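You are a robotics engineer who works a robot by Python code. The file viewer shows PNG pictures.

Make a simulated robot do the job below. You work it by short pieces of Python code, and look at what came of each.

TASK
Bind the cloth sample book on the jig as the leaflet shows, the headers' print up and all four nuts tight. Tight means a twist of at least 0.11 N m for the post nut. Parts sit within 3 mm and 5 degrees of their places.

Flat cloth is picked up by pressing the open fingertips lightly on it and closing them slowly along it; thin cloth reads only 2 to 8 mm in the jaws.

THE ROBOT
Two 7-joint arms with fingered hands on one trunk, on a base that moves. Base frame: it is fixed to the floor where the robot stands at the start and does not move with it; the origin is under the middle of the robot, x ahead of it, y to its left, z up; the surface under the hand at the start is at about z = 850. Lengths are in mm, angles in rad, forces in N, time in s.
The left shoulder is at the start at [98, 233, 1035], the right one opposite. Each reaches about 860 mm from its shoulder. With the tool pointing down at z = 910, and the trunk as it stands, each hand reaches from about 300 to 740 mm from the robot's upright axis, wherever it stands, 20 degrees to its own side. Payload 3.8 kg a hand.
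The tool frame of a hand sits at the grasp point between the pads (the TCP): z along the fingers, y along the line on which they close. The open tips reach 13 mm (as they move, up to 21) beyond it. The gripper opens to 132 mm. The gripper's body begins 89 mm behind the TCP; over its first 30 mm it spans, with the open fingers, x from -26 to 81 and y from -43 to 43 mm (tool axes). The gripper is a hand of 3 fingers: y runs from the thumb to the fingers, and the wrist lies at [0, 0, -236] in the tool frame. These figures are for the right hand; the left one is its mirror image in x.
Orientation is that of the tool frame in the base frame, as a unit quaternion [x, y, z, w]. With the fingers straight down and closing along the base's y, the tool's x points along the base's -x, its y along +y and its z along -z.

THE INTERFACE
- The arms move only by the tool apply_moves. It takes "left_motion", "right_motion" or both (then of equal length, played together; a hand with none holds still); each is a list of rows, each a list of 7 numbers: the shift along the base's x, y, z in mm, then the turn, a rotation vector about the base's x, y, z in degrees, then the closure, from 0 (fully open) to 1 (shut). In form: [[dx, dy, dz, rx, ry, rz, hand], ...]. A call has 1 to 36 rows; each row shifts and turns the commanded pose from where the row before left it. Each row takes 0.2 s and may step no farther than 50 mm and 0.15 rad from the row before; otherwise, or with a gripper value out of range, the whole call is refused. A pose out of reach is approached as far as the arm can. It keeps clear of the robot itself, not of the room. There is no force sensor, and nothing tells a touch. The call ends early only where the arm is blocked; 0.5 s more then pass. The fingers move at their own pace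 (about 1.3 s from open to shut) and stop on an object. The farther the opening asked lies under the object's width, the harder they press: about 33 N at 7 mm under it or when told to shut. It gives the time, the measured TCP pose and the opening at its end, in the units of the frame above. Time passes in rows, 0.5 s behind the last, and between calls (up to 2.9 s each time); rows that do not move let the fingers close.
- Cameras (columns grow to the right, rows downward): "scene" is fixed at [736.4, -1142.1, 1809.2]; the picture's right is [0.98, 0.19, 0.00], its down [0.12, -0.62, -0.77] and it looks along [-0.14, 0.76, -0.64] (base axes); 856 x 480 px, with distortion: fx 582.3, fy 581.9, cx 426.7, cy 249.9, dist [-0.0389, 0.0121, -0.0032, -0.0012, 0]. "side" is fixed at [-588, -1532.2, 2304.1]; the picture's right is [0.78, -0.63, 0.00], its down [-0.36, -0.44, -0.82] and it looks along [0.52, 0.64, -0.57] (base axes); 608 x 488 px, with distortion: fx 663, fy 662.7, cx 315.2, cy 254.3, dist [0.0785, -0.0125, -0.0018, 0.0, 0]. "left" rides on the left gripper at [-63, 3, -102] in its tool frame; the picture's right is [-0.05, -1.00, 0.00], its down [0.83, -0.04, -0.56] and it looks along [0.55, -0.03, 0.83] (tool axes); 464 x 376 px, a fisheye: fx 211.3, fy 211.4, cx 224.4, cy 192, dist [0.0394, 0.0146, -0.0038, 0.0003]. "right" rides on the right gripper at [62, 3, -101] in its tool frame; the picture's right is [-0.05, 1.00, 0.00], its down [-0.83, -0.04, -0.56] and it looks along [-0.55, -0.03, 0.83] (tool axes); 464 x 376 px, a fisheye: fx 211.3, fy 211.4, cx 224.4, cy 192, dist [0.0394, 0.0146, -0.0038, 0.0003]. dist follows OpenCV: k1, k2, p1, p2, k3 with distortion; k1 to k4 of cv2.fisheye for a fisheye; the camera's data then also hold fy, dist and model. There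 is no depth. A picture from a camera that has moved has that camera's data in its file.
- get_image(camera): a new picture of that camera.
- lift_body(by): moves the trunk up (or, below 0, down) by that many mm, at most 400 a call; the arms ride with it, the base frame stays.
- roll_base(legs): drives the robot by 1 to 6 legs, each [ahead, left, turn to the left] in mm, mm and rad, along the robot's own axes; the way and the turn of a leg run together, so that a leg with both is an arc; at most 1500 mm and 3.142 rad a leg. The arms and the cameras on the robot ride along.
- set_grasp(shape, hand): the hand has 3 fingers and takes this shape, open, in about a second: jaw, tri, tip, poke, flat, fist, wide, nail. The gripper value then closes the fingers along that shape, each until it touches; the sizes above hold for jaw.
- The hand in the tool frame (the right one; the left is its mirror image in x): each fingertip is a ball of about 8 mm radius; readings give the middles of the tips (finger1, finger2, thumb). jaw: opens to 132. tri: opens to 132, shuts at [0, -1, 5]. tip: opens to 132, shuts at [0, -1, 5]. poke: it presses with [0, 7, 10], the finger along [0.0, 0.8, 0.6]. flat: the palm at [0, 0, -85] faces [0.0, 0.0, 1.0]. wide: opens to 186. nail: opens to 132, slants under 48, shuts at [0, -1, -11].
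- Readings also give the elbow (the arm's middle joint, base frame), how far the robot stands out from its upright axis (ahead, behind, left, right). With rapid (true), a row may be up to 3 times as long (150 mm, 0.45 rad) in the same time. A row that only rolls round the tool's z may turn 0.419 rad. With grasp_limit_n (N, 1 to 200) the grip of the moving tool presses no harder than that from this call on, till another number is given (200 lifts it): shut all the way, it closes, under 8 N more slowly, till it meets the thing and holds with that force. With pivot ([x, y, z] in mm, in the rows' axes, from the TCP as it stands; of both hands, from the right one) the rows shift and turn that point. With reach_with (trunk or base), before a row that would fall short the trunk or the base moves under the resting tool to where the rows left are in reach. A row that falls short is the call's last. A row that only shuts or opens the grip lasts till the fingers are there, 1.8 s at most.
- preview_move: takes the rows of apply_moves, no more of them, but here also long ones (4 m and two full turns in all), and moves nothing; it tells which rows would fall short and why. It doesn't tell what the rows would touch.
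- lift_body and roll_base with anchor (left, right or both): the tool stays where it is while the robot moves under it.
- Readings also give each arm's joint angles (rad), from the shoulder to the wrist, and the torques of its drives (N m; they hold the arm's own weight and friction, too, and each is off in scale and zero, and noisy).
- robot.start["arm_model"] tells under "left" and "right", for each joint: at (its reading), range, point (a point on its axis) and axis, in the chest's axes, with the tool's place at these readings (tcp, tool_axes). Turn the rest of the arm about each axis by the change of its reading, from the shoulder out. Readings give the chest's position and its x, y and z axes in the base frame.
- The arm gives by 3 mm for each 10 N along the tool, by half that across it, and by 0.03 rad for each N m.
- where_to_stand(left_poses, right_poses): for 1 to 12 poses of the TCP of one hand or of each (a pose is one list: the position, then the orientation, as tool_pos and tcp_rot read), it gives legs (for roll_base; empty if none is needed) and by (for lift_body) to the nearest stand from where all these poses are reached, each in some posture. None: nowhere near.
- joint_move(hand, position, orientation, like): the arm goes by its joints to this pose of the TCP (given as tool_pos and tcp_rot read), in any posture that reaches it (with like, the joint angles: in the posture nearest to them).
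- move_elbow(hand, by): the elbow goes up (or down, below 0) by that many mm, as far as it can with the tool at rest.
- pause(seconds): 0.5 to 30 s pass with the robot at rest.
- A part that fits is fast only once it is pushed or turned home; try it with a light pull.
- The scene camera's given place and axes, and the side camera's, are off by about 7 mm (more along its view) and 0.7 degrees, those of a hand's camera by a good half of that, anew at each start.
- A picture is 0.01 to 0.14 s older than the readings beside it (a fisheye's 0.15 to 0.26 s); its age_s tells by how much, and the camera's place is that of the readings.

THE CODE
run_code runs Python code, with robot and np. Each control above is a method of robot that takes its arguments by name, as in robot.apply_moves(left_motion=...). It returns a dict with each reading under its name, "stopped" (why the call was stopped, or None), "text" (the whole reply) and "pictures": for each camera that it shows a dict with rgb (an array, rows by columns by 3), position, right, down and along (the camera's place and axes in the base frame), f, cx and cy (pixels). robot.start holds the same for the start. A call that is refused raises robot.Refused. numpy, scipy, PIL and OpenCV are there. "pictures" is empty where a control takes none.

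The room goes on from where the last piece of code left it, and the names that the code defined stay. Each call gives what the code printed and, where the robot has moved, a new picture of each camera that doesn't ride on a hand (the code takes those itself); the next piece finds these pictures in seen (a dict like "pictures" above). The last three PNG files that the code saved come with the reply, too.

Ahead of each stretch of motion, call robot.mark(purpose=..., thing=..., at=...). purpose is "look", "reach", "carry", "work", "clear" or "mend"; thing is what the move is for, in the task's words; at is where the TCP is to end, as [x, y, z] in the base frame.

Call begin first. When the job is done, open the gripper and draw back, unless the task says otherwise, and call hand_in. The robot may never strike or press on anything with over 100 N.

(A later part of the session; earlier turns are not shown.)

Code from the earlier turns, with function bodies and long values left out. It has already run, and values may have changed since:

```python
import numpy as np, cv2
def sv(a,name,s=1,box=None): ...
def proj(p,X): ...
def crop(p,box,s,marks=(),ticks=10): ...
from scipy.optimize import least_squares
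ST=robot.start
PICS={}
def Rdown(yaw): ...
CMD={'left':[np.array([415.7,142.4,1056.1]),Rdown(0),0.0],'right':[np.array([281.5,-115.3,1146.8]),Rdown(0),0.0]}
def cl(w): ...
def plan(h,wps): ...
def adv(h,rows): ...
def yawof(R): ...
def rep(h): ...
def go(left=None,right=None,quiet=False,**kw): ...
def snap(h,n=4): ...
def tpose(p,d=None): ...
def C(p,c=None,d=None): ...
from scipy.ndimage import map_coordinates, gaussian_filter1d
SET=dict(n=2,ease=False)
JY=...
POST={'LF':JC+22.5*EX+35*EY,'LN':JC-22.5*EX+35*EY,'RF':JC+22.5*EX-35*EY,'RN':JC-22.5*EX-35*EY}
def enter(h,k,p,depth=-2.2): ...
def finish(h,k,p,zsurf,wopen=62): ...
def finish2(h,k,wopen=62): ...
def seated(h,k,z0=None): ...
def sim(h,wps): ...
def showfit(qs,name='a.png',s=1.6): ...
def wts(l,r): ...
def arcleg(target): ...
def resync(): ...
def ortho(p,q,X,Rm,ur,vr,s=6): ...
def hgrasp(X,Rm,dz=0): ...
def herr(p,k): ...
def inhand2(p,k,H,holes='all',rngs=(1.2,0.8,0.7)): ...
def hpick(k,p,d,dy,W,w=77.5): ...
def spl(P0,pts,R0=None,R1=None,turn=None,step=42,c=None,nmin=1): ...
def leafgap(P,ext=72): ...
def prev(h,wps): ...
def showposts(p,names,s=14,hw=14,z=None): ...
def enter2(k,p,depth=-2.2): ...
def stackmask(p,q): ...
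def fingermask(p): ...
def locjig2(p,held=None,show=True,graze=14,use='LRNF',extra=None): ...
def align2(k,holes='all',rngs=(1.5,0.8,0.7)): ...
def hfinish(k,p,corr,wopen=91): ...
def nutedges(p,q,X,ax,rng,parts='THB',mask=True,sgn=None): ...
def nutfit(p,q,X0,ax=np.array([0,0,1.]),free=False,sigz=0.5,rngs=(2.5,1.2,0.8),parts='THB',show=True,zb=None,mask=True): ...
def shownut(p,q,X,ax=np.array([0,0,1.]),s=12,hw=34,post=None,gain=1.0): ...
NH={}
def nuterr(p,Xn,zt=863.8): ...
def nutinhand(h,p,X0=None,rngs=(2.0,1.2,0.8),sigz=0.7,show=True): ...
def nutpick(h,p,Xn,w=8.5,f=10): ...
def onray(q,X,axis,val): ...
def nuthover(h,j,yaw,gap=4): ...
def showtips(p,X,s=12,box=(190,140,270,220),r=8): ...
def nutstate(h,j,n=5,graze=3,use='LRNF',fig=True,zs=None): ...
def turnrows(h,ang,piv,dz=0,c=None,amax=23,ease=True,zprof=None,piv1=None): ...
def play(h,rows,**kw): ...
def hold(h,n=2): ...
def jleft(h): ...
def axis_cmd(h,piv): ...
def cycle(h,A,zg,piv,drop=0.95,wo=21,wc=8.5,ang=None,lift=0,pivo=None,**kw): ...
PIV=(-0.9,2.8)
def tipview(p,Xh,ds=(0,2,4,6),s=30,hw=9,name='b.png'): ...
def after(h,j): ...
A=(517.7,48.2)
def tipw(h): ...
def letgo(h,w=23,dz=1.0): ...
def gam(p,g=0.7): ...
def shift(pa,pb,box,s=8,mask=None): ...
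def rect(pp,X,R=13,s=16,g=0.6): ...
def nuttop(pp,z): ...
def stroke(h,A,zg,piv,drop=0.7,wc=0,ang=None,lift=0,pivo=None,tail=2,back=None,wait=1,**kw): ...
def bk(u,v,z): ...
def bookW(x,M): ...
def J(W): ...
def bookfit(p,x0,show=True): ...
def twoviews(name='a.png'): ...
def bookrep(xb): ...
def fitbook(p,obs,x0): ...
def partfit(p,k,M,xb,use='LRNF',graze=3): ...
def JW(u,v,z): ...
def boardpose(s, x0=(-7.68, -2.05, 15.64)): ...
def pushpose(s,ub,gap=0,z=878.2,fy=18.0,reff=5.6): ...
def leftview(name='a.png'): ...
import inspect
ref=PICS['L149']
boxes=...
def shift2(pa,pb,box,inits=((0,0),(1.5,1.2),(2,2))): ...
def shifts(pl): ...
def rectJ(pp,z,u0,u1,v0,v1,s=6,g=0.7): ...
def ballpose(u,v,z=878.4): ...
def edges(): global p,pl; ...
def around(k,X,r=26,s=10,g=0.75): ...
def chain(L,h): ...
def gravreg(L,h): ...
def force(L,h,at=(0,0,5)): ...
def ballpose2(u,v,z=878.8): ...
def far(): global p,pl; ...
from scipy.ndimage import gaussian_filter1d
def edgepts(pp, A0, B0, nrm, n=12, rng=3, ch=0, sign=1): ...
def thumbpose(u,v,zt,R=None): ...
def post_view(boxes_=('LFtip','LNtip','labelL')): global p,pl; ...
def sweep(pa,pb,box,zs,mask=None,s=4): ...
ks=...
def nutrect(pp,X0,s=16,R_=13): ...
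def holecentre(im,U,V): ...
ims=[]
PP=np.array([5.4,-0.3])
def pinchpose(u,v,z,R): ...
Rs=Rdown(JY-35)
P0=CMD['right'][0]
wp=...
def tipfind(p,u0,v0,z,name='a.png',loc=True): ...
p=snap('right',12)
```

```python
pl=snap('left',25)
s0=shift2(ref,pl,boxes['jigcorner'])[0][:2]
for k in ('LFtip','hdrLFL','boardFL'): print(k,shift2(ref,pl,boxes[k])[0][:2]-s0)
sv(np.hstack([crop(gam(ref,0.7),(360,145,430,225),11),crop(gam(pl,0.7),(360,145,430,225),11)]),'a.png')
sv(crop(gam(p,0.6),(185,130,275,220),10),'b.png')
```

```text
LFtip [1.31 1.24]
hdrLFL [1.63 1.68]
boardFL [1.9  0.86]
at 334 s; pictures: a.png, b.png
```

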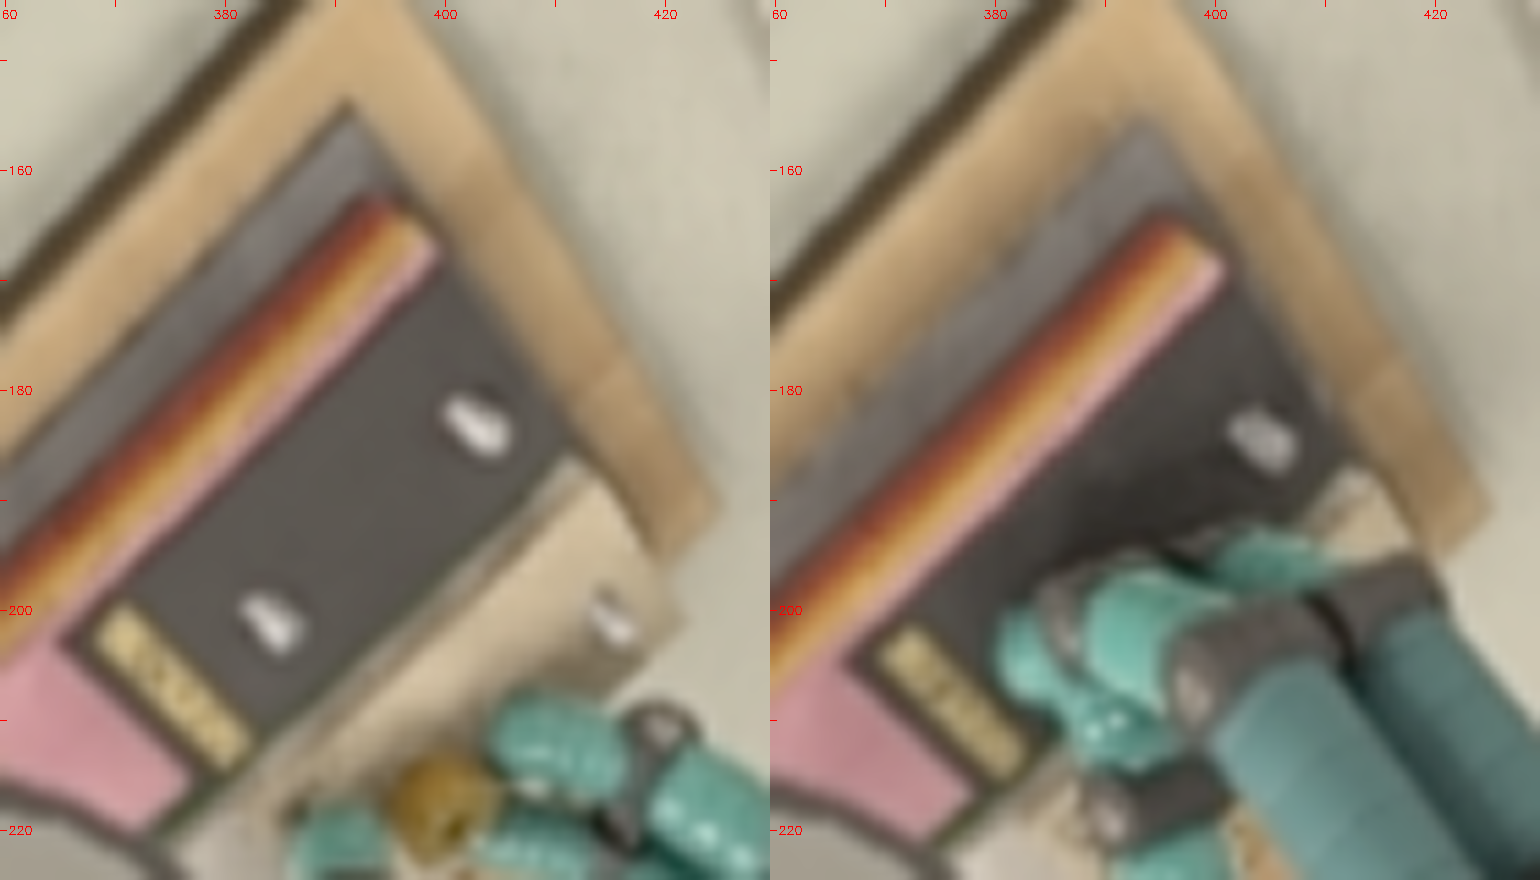

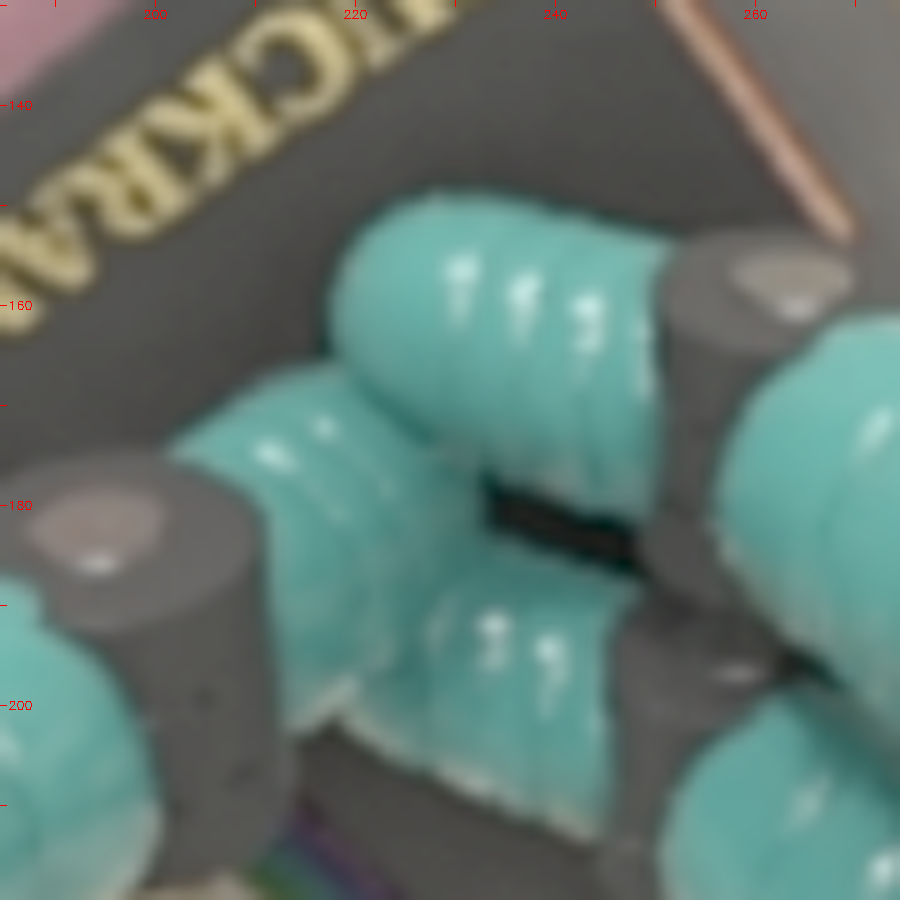

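```python
rows=[[0,0,-0.7,0,0,0,1.0]]
CMDs=list(CMD['right']); CMD['right']=[CMDs[0]+[0,0,-0.7],CMDs[1],1.0]
rows+=turnrows('right',105,PP,dz=-0.3,amax=8.4); CMD['right']=CMDs
rows+=hold('right',2)
play('right',rows); rep('right'); print('F',force(ST,'right'))
p=snap('right',12); tipfind(p,-45,35,904.8,name='b.png')
pl=snap('left',25)
s0=shift2(ref,pl,boxes['jigcorner'])[0][:2]
for k in ('LFtip','hdrLFL','boardFL'): print(k,shift2(ref,pl,boxes[k])[0][:2]-s0)
sv(np.hstack([crop(gam(ref,0.7),(360,145,430,225),11),crop(gam(pl,0.7),(360,145,430,225),11)]),'a.png')
```

```text
right t 338.2 pos [508.9 122.9 908.1] err [-1.19  1.28 -0.5 ] rot err [ 0.48 -0.05 -0.1 ] yaw 77.0 w 0.0 tips [[11.5, 0.8, 4.1], [-11.9, -1.6, 4.2], [0.4, -0.1, 1.8]] q [1.829, 0.379, -1.187, 1.71, 1.501, -1.667, -0.688] tau [14.12, 2.98, 5.41, 0.67, 0.15, -0.05, 0.04] stop None
F (array([-0.5, -0.4, -2.5]), array([-0.72, -0.08, -0.89,  0.23,  0.15, -0.  , -0.  ]))
  locjig2 R190 d [ 0.   -0.45 -0.13] [-0.25  0.01  0.02] true-cmd [-1.03  0.98 -0.21]
true TCP [-43.64  39.98  44.33] 908.39 pinch point [-45.21  34.8 ]
LFtip [0.46 1.43]
hdrLFL [0.76 1.24]
boardFL [1.58 0.72]
at 346 s; pictures: scene, side, b.png, a.png
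```

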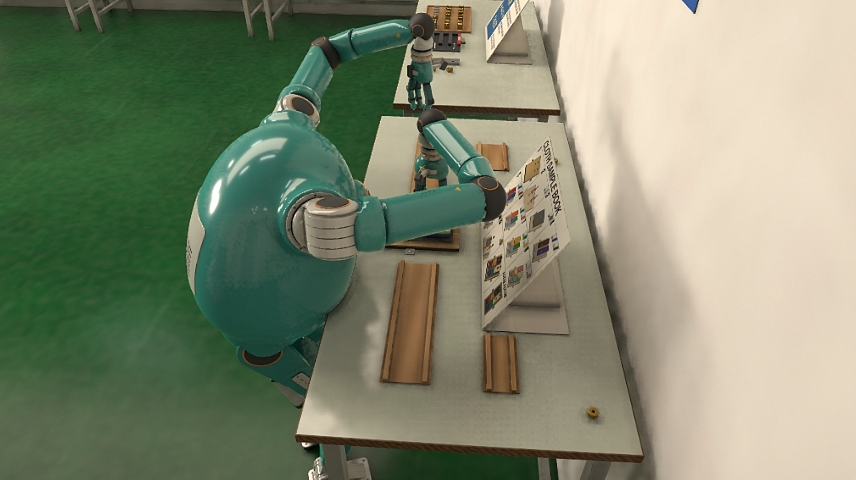

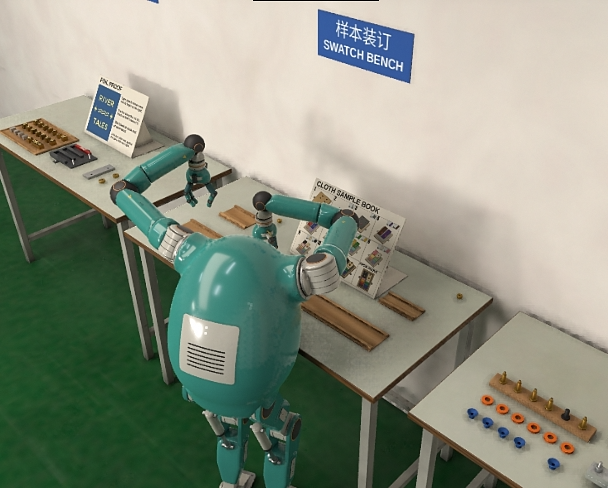

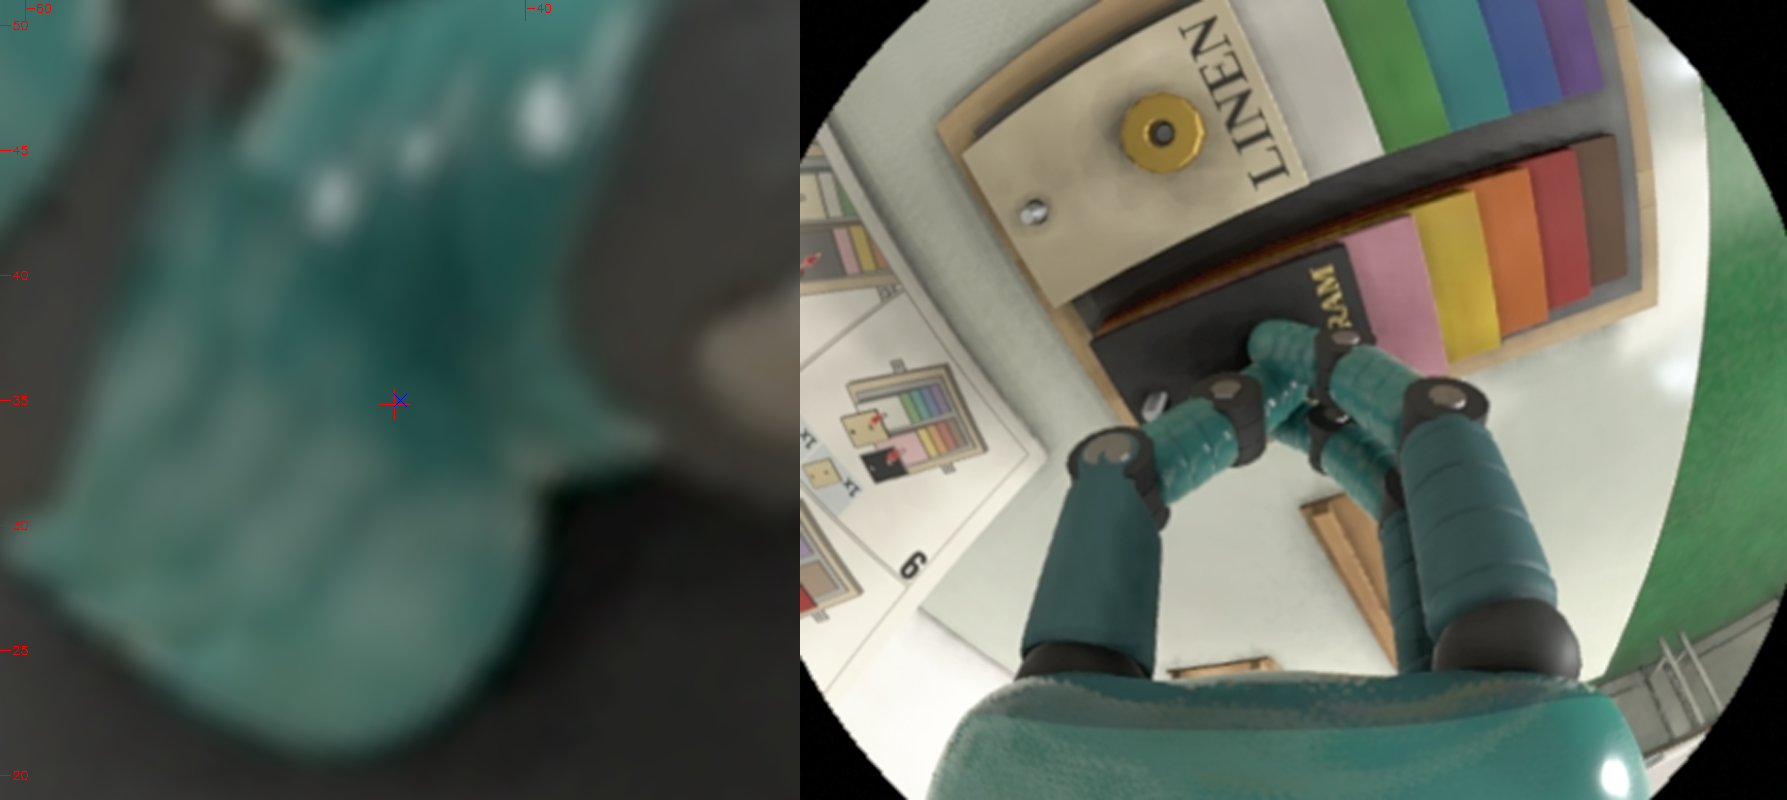

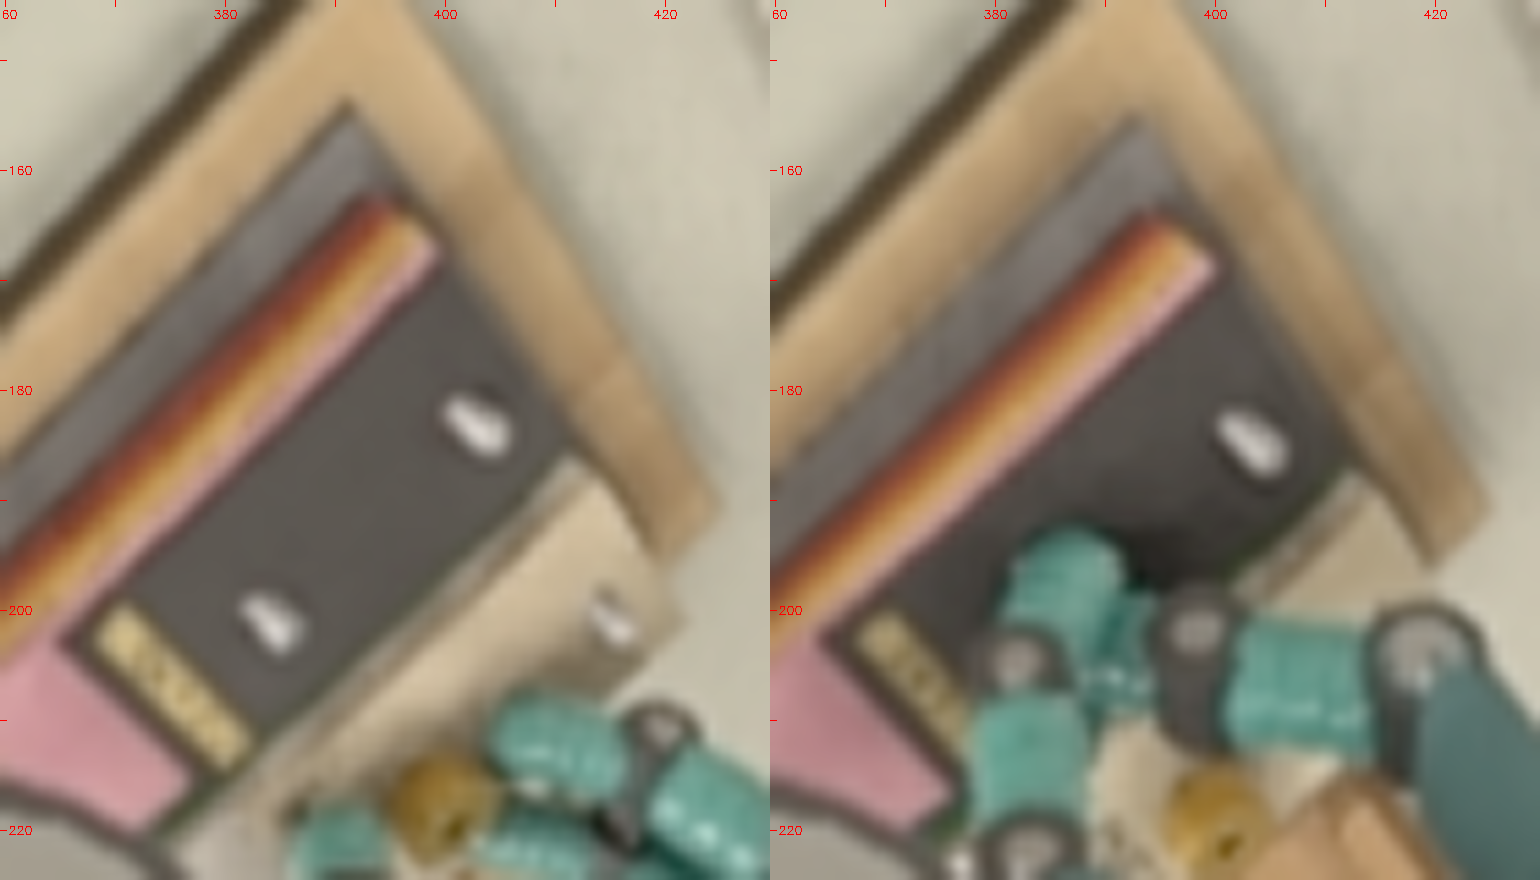

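```python
Rs=Rdown(JY+45)
robot.mark(purpose='mend',thing='left far post (pinch its tip and twist its head into the pocket)',at=[float(x) for x in pinchpose(0.3,33.3,908,Rs)])
P0=CMD['right'][0]
wp=[dict(c=cl(16),n=1),dict(P=P0+[0,0,3],n=1),dict(P=P0+[0,0,14],n=2),dict(P=pinchpose(0.3,33.3,923,Rs),R=Rs,c=cl(14),n=4),dict(P=pinchpose(0.3,33.3,912,Rs),n=3),SET]
go(right=wp)
p=snap('right',12); tipfind(p,0,35,904.8,name='b.png')
pl=snap('left',25)
s0=shift2(ref,pl,boxes['jigcorner'])[0][:2]
for k in ('LNtip','labelL','hdrLFL','boardFL'): print(k,shift2(ref,pl,boxes[k])[0][:2]-s0)
sv(np.hstack([crop(gam(ref,0.7),(360,145,430,225),11),crop(gam(pl,0.7),(360,145,430,225),11)]),'a.png')
```

```text
right t 349.6 pos [554.5 125.5 911.9] err [-2.06 -0.37 -0.1 ] rot err [ 0.56 -0.11 -0.27] yaw 51.8 w 13.1 tips [[13.0, 15.2, 4.7], [-12.1, 16.2, 6.1], [0.0, -16.1, 4.6]] q [1.829, 0.436, -1.18, 1.632, 1.508, -1.665, -0.384] tau [15.56, 3.33, 6.32, 0.48, 0.02, -0.07, 0.05] stop None
  locjig2 R192 d [ 0.5  -0.5  -0.28] [-0.02 -0.02  0.16] true-cmd [-1.43  0.43 -0.52]
true TCP [ 2.54 37.93 47.42] 911.48 pinch point [-1.07 33.9 ]
LNtip [-0.37  0.23]
labelL [0.05 0.16]
hdrLFL [1.14 1.01]
boardFL [1.88 0.65]
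at 350 s; pictures: scene, side, b.png, a.png
```

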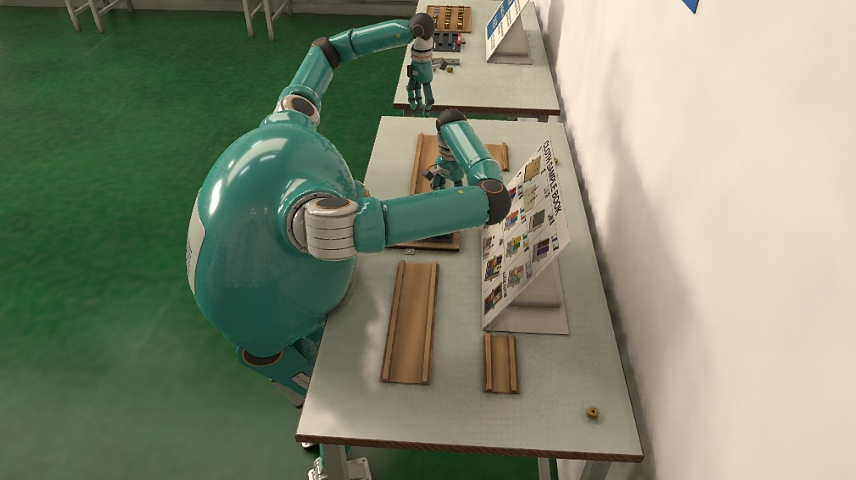

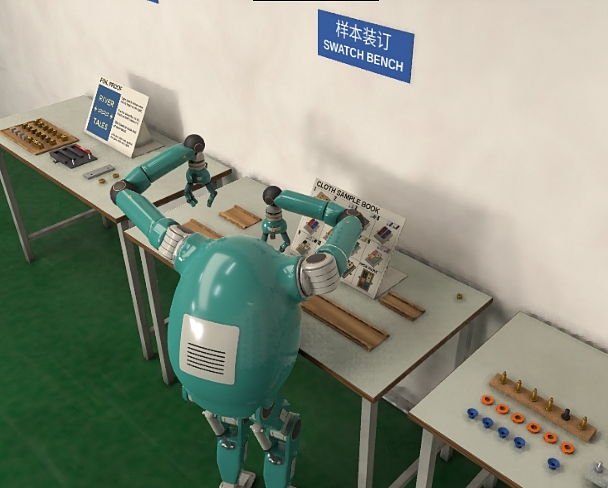

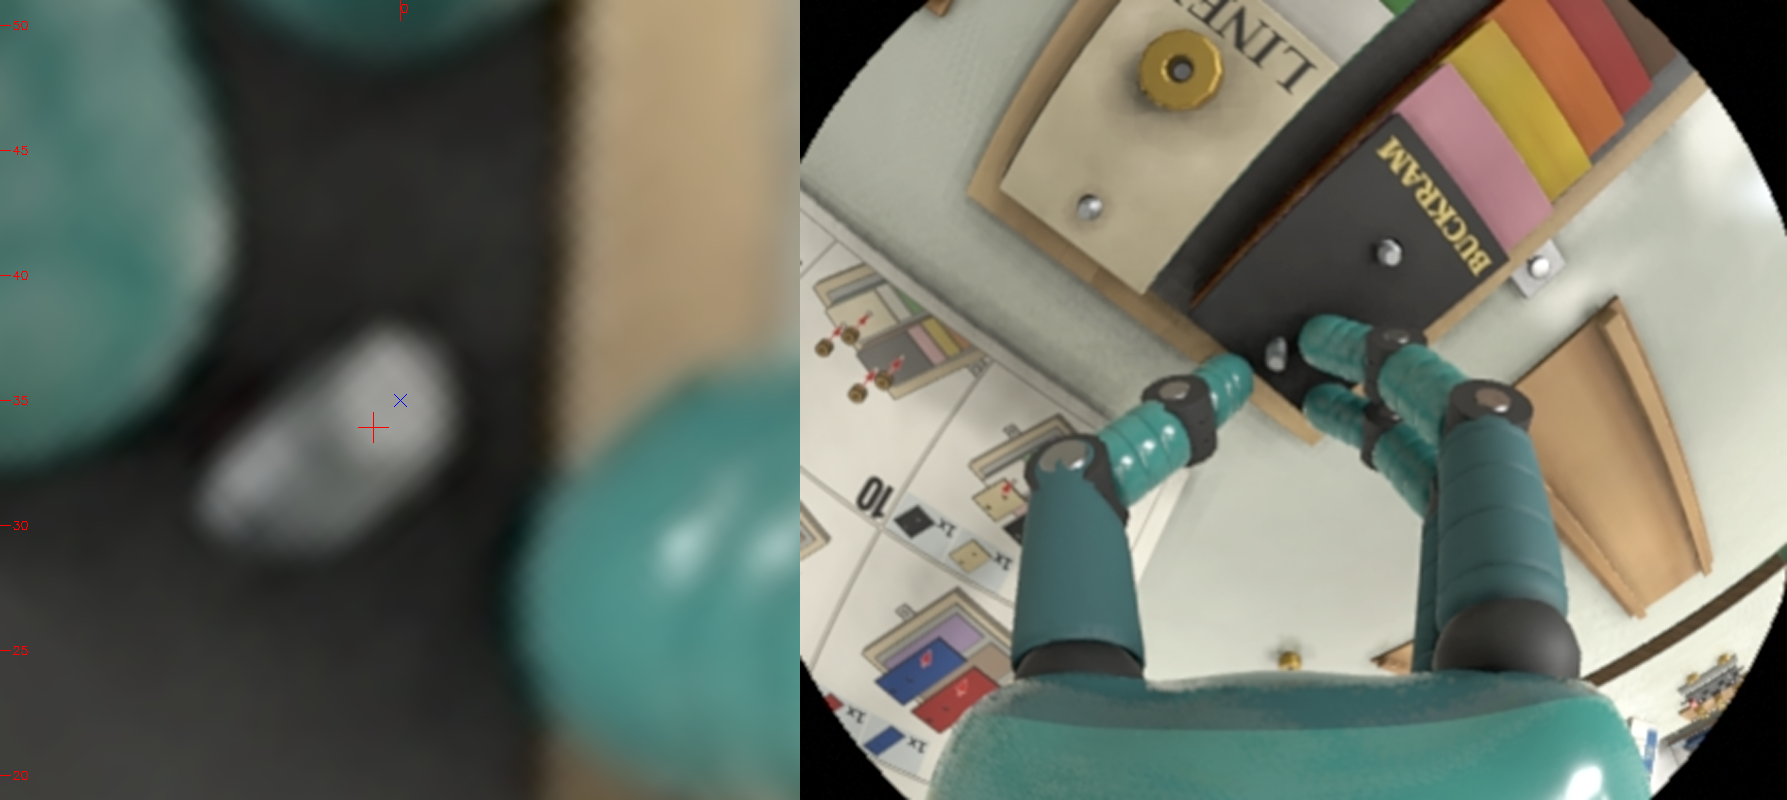

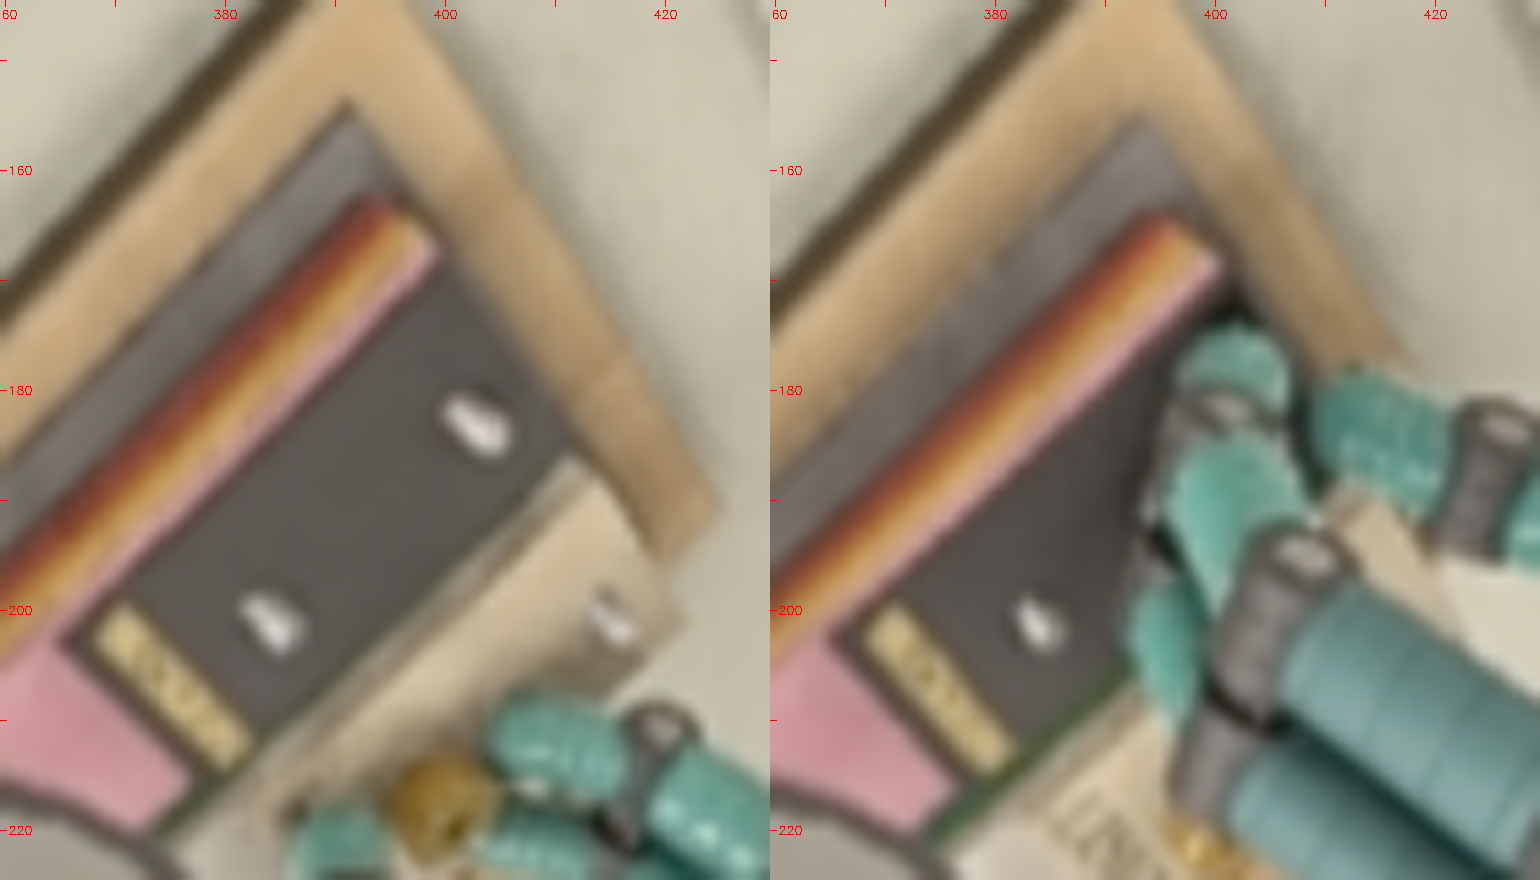

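```python
wp=[dict(P=pinchpose(1.2,34.4,909.0,Rs),n=2),dict(c=1.0,n=1,ease=False),dict(d=[0,0,-0.7],n=1)]
rows=plan('right',wp); CMDs=list(CMD['right']); adv('right',rows); rows+=turnrows('right',105,PP,dz=-0.3,amax=8.4)+hold('right',1); CMD['right']=CMDs
play('right',rows); rep('right'); print('F',force(ST,'right'))
def lcheck(keys=('LNtip','labelL','hdrLFL','boardFL'),name='a.png'):
    global pl
    pl=snap('left',12)
    s0=shift2(ref,pl,boxes['jigcorner'])[0][:2]
    for k in keys: print(k,shift2(ref,pl,boxes[k])[0][:2]-s0)
    sv(np.hstack([crop(gam(ref,0.7),(350,140,435,230),9),crop(gam(pl,0.7),(350,140,435,230),9)]),name)
lcheck(); p=snap('right',4); sv(gam(p,0.8)['rgb'],'b.png',2.5)
```

```text
right t 353.8 pos [547.8 123.7 908.8] err [-1.35 -0.75  0.8 ] rot err [-0.13  0.49  0.04] yaw 157.2 w 0.0 tips [[12.2, 4.5, 5.6], [-11.9, 3.1, 4.2], [-0.1, -5.8, 3.3]] q [1.838, 0.433, -1.203, 1.634, 1.529, -1.649, -2.206] tau [14.71, 3.48, 5.49, 0.38, -0.04, 0.07, -0.01] stop None
F (array([-0.2,  0.5, -3.1]), array([-1.18,  0.02, -0.92, -0.02, -0.02,  0.13, -0.05]))
LNtip [0.  0.1]
labelL [ 0.02 -0.33]
hdrLFL [-0.15  0.09]
boardFL [ 0.3  -0.07]
at 354 s; pictures: scene, side, a.png, b.png
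```

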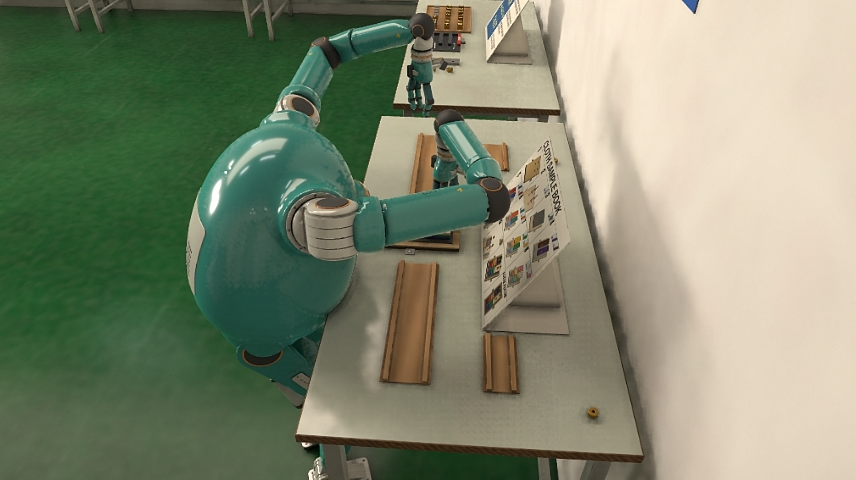

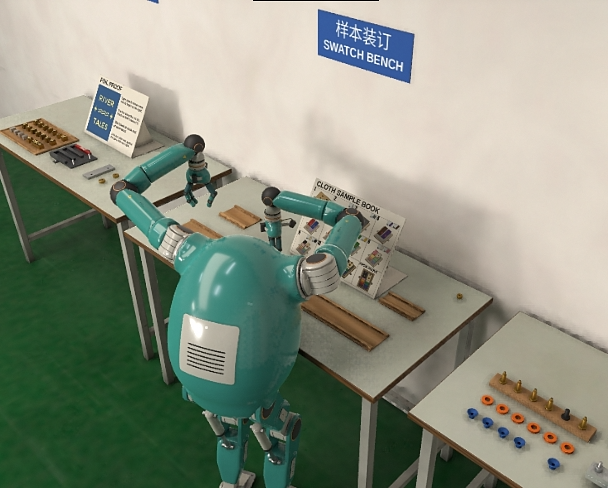

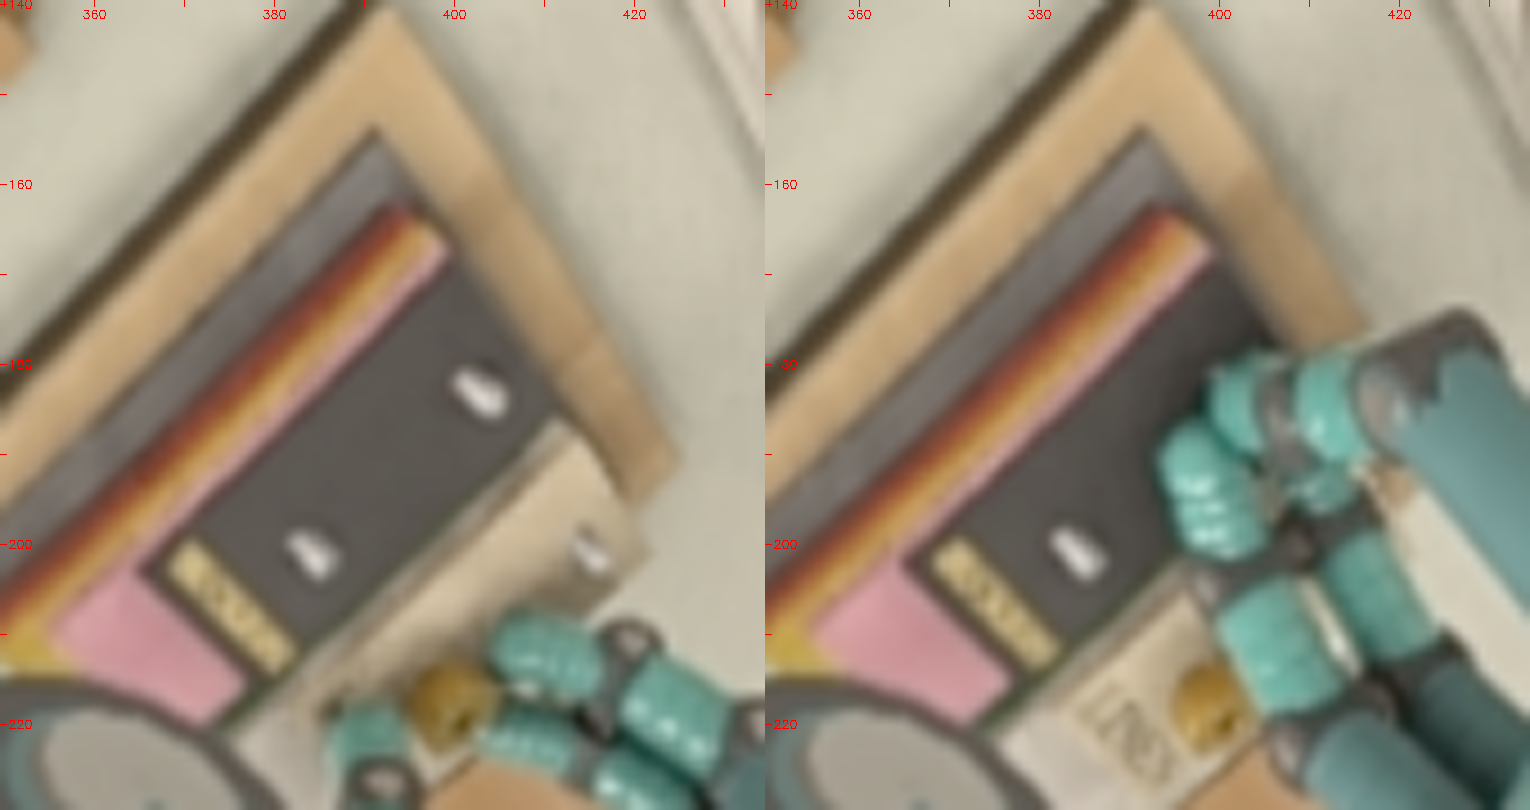

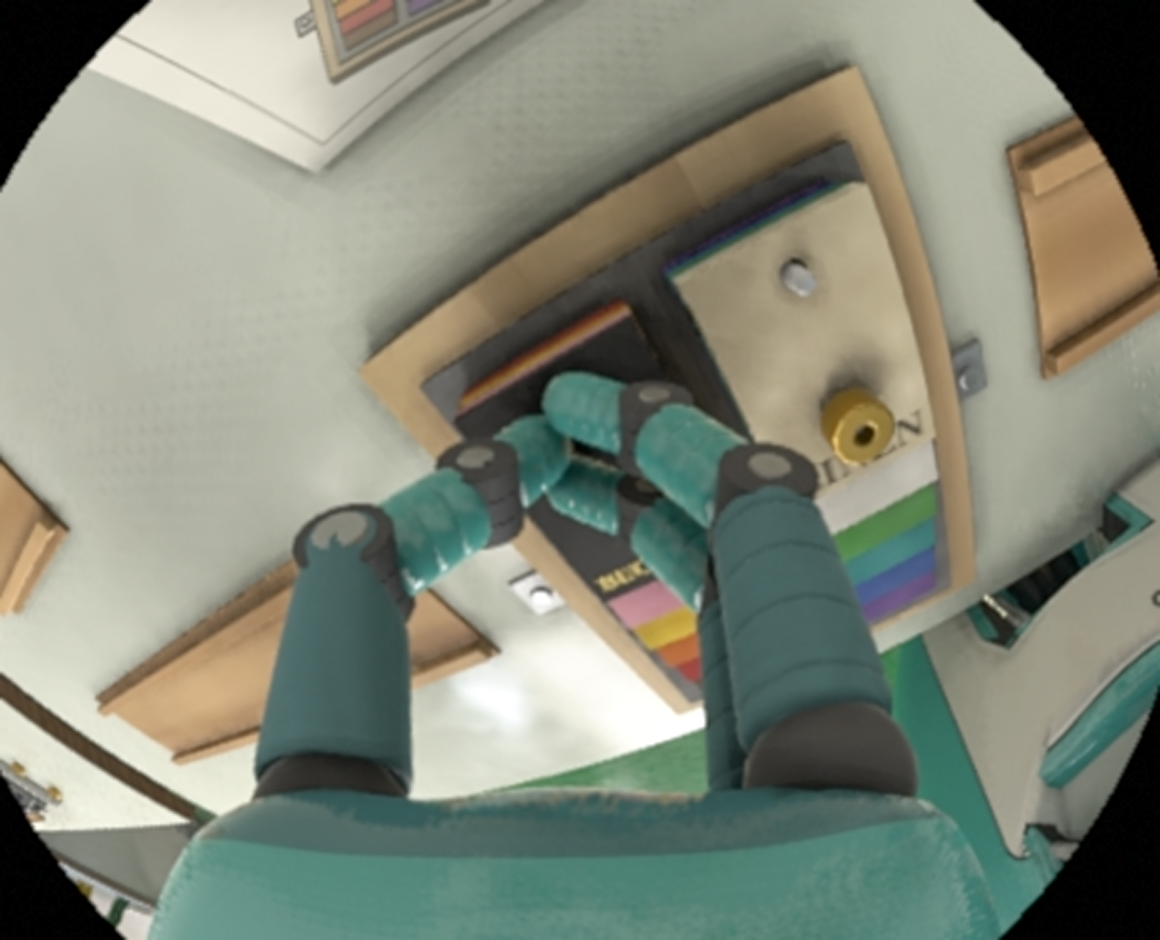

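```python
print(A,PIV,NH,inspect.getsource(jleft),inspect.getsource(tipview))
PIV=np.array([-0.3,2.6])
def nutpose(Axy,z,R,piv=None):
    piv=PIV if piv is None else piv
    return np.r_[np.array(Axy[:2])-(R@np.r_[piv[:2],0])[:2],z]
Rn=Rdown(205); A=np.array([518.0,48.2])
robot.mark(purpose='reach',thing='post nut on the right near post',at=[float(x) for x in nutpose(A,907.5,Rn)])
P0,R0_,_=CMD['right']
wp=[dict(c=cl(16),n=1),dict(P=P0+[0,0,3],n=1),dict(P=P0+[0,0,14],n=1)]
wp+=spl(P0+[0,0,14],[P0+[-8,-25,22],nutpose(A,927,Rn),nutpose(A,920,Rn)],R0=R0_,R1=Rn,step=18,c=(cl(16),cl(27)))+[dict(P=nutpose(A,913,Rn),n=2),SET]
prev('right',wp); go(right=wp,grasp_limit_n=10)
def phase(pp,X0):
    im,U,V=nutrect(pp,X0); c,rh=holecentre(im,U,V)
    o=np.array(C(pp)['position']); tn=np.linalg.norm((o-X0)[:2])/(o[2]-X0[2])
    m=np.abs(U[0]-c[0]+0.15)<1.0; prof=(im[:,m,2]/(im[:,m,0]+1)).mean(1); vv=V[:,0]-c[1]
    mm=(vv>-3.2)&(vv<3); pr=prof[mm]; pk=np.argmax(pr); half=(pr.max()+pr[pk:].min())/2; e=vv[mm][pk+np.argmax(pr[pk:]<half)]
    th=np.radians(np.arange(0,360,2.0)); rs=np.arange(8,12,0.05); s=16
    yel=(im[...,0]-im[...,2])/(im.sum(2)+30); 
    pr2=np.array([map_coordinates(yel,[(13-(c[1]+rs*np.sin(t)))*s,(13+c[0]+rs*np.cos(t))*s],order=1) for t in th])
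    d=-np.gradient(gaussian_filter1d(pr2,4,axis=1),axis=1); i=d.argmax(1); re=rs[i]; ok=(np.sin(th)<0.1)&(re>9.0)&(re<10.8)
    Aa=np.c_[np.ones(len(th)),np.cos(th),np.sin(th),np.cos(2*th),np.sin(2*th),np.cos(12*th),np.sin(12*th)][ok]
    x=least_squares(lambda x:Aa@x-re[ok],[10,0,0,0,0,0,0],loss='cauchy',f_scale=0.1).x; ph=np.degrees(np.arctan2(x[6],x[5]))/12%30; yw=yawof(tpose(pp)[1])
    print(pp['name'],'hole',c.round(2),'B/R %.2f'%pr.max(),'tip edge %.2f'%e,'depth %.2f'%((e+2.3)/tn),'| n',ok.sum(),'phase %.1f amp %.2f'%(ph,np.hypot(x[5],x[6])),'yaw %.1f'%yw,'world phase %.1f'%((ph+yw)%30))
    v=(np.clip(im/255,0,1)**0.6*255).astype(np.uint8).copy(); cv2.putText(v,pp['name'],(3,16),0,0.55,(255,255,255),2)
    for t in np.radians(ph+30*np.arange(12)): cv2.circle(v,(int((13+c[0]+11.3*np.cos(t))*16),int((13-c[1]-11.3*np.sin(t))*16)),2,(255,0,0),-1)
    return v
NV=[]
def nutlook(h,j,z=905.5,n=12,use='LRNF'):
    global p
    p=snap(h,n); locjig2(p,None,graze=3,use=use,show=False); P,R=tpose(p)
    print('true TCP z %.2f'%P[2],'tilt',np.degrees(R[:2,2]),'post in hand',(R.T@(np.r_[POST[j][:2],P[2]]-P))[:2],'F',force(ST,h)[0],'tau7 res',force(ST,h)[1][6],'tipw',tipw(h))
    NV.append(phase(p,np.r_[POST[j][:2],z])); sv(np.hstack(NV[-4:]),'a.png',1); sv(gam(p,0.8)['rgb'],'b.png',2)
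nutlook('right','RN')
```

```text
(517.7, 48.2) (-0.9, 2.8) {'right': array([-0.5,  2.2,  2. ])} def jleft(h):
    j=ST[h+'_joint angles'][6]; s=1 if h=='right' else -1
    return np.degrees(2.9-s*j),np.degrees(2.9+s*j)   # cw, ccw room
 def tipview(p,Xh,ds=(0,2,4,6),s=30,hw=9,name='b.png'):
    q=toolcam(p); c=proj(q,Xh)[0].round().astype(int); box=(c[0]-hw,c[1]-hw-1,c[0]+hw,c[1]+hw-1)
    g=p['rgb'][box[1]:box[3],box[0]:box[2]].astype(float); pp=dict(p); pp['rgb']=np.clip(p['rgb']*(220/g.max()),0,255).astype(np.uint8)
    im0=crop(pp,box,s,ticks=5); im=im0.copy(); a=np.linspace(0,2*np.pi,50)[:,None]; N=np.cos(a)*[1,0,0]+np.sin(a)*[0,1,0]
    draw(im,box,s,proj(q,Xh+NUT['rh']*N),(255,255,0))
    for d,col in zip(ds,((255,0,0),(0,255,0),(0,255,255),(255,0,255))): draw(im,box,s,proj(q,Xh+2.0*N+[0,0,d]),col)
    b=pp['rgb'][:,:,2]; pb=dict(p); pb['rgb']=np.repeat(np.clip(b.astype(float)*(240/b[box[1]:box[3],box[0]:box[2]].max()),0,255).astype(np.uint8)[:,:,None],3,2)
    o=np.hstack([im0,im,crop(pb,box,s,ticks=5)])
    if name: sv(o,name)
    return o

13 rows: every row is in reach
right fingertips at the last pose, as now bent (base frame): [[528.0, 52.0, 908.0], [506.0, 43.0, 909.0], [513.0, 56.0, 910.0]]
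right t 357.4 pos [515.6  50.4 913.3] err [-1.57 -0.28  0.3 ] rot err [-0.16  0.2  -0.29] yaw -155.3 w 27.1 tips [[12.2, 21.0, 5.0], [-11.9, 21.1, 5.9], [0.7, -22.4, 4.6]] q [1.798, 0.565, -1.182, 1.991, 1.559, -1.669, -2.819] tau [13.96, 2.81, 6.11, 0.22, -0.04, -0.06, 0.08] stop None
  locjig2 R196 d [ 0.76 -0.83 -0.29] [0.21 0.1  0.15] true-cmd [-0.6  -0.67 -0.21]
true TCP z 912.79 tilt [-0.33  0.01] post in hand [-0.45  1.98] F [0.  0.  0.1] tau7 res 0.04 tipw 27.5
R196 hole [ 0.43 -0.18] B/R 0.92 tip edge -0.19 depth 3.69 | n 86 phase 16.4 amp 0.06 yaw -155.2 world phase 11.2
at 357 s; pictures: scene, side, a.png, b.png
```

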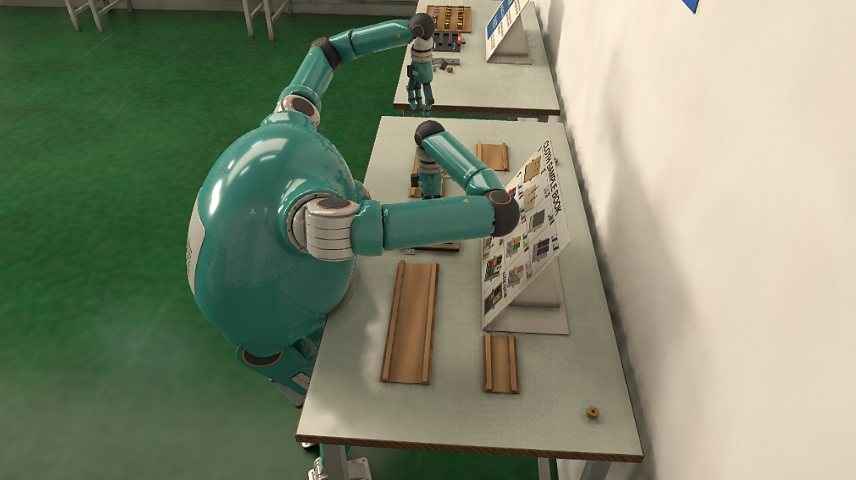

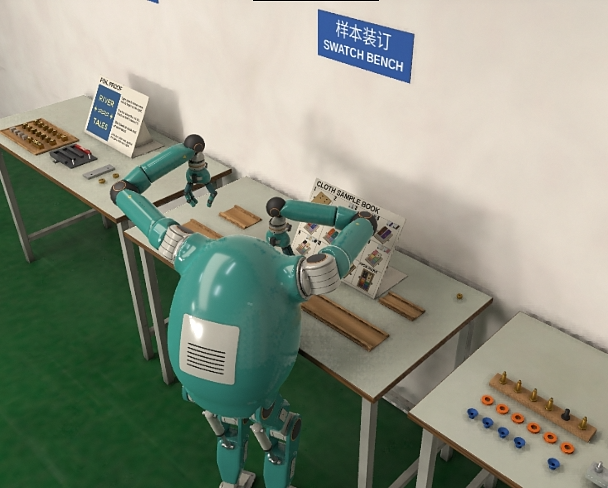

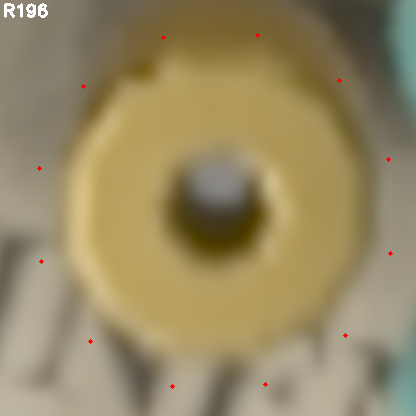

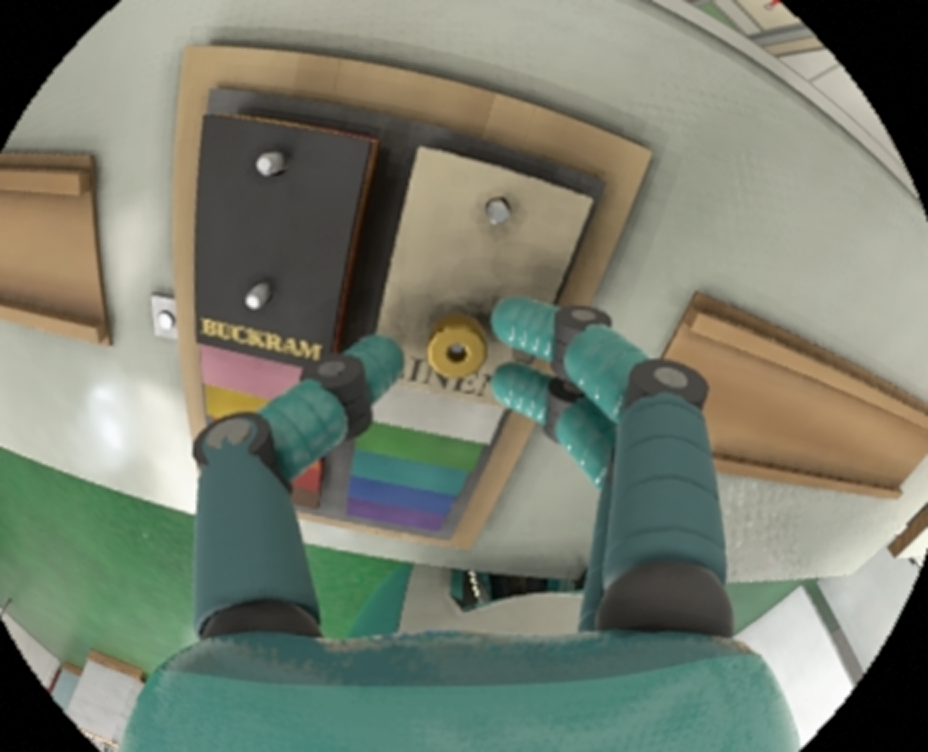

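```python
robot.mark(purpose='work',thing='post nut on the right near post (screw it down)',at=[float(x) for x in nutpose(A,905.5,Rn)])
go(right=[dict(P=nutpose(A,907.6,Rn),c=cl(22),n=2),dict(c=cl(8.5),n=1),dict(n=2,ease=False)]); nutlook('right','RN')
play('right',turnrows('right',-45,PIV,dz=-0.2,amax=15)); rep('right'); print(force(ST,'right')); nutlook('right','RN')
```

```text
right t 359.4 pos [516.8  50.9 907.1] err [-0.37  0.22 -0.5 ] rot err [-0.16  0.2  -0.29] yaw -155.3 w 13.3 tips [[11.6, 12.6, 5.3], [-11.1, 12.5, 5.0], [0.9, -14.0, 3.3]] q [1.787, 0.565, -1.19, 1.991, 1.545, -1.662, -2.82] tau [15.08, 2.94, 6.73, 0.03, -0.19, 0.11, 0.03] stop None
  locjig2 R197 d [-0.11 -1.04 -0.84] [0.17 0.12 0.07] true-cmd [-0.19 -0.8  -1.05]
true TCP z 906.55 tilt [-0.31 -0.03] post in hand [-0.76  1.69] F [0.  1.  1.7] tau7 res -0.01 tipw 10.6
R197 hole [0.23 0.08] B/R 0.94 tip edge -0.33 depth 3.26 | n 73 phase 8.7 amp 0.09 yaw -155.3 world phase 3.4
right t 360.8 pos [519.7  49.3 907.5] err [ 0.53 -1.24  0.1 ] rot err [-0.19  0.27 -0.04] yaw 160.0 w 11.0 tips [[12.7, 7.6, 3.8], [-13.2, 15.4, 6.4], [-0.6, -13.5, 3.1]] q [1.78, 0.572, -1.19, 1.99, 1.541, -1.66, -2.049] tau [13.84, 0.96, 6.89, 0.54, 0.41, 0.9, 0.11] stop None
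(array([-4. ,  1.8,  0.4]), array([-0.61, -1.93,  0.84,  0.23,  0.43,  0.96,  0.07]))
  locjig2 R198 d [-0.44  0.02  0.01] [ 0.05 -0.1   0.06] true-cmd [ 1.09 -0.59 -0.47]
true TCP z 906.93 tilt [-0.17 -0.06] post in hand [-2.4   2.92] F [-4.   1.8  0.4] tau7 res 0.07 tipw 9.0
R198 hole [ 0.07 -0.68] B/R 0.93 tip edge -0.26 depth 3.33 | n 90 phase 23.6 amp 0.09 yaw 159.9 world phase 3.5
at 361 s; pictures: scene, side, a.png, b.png
```

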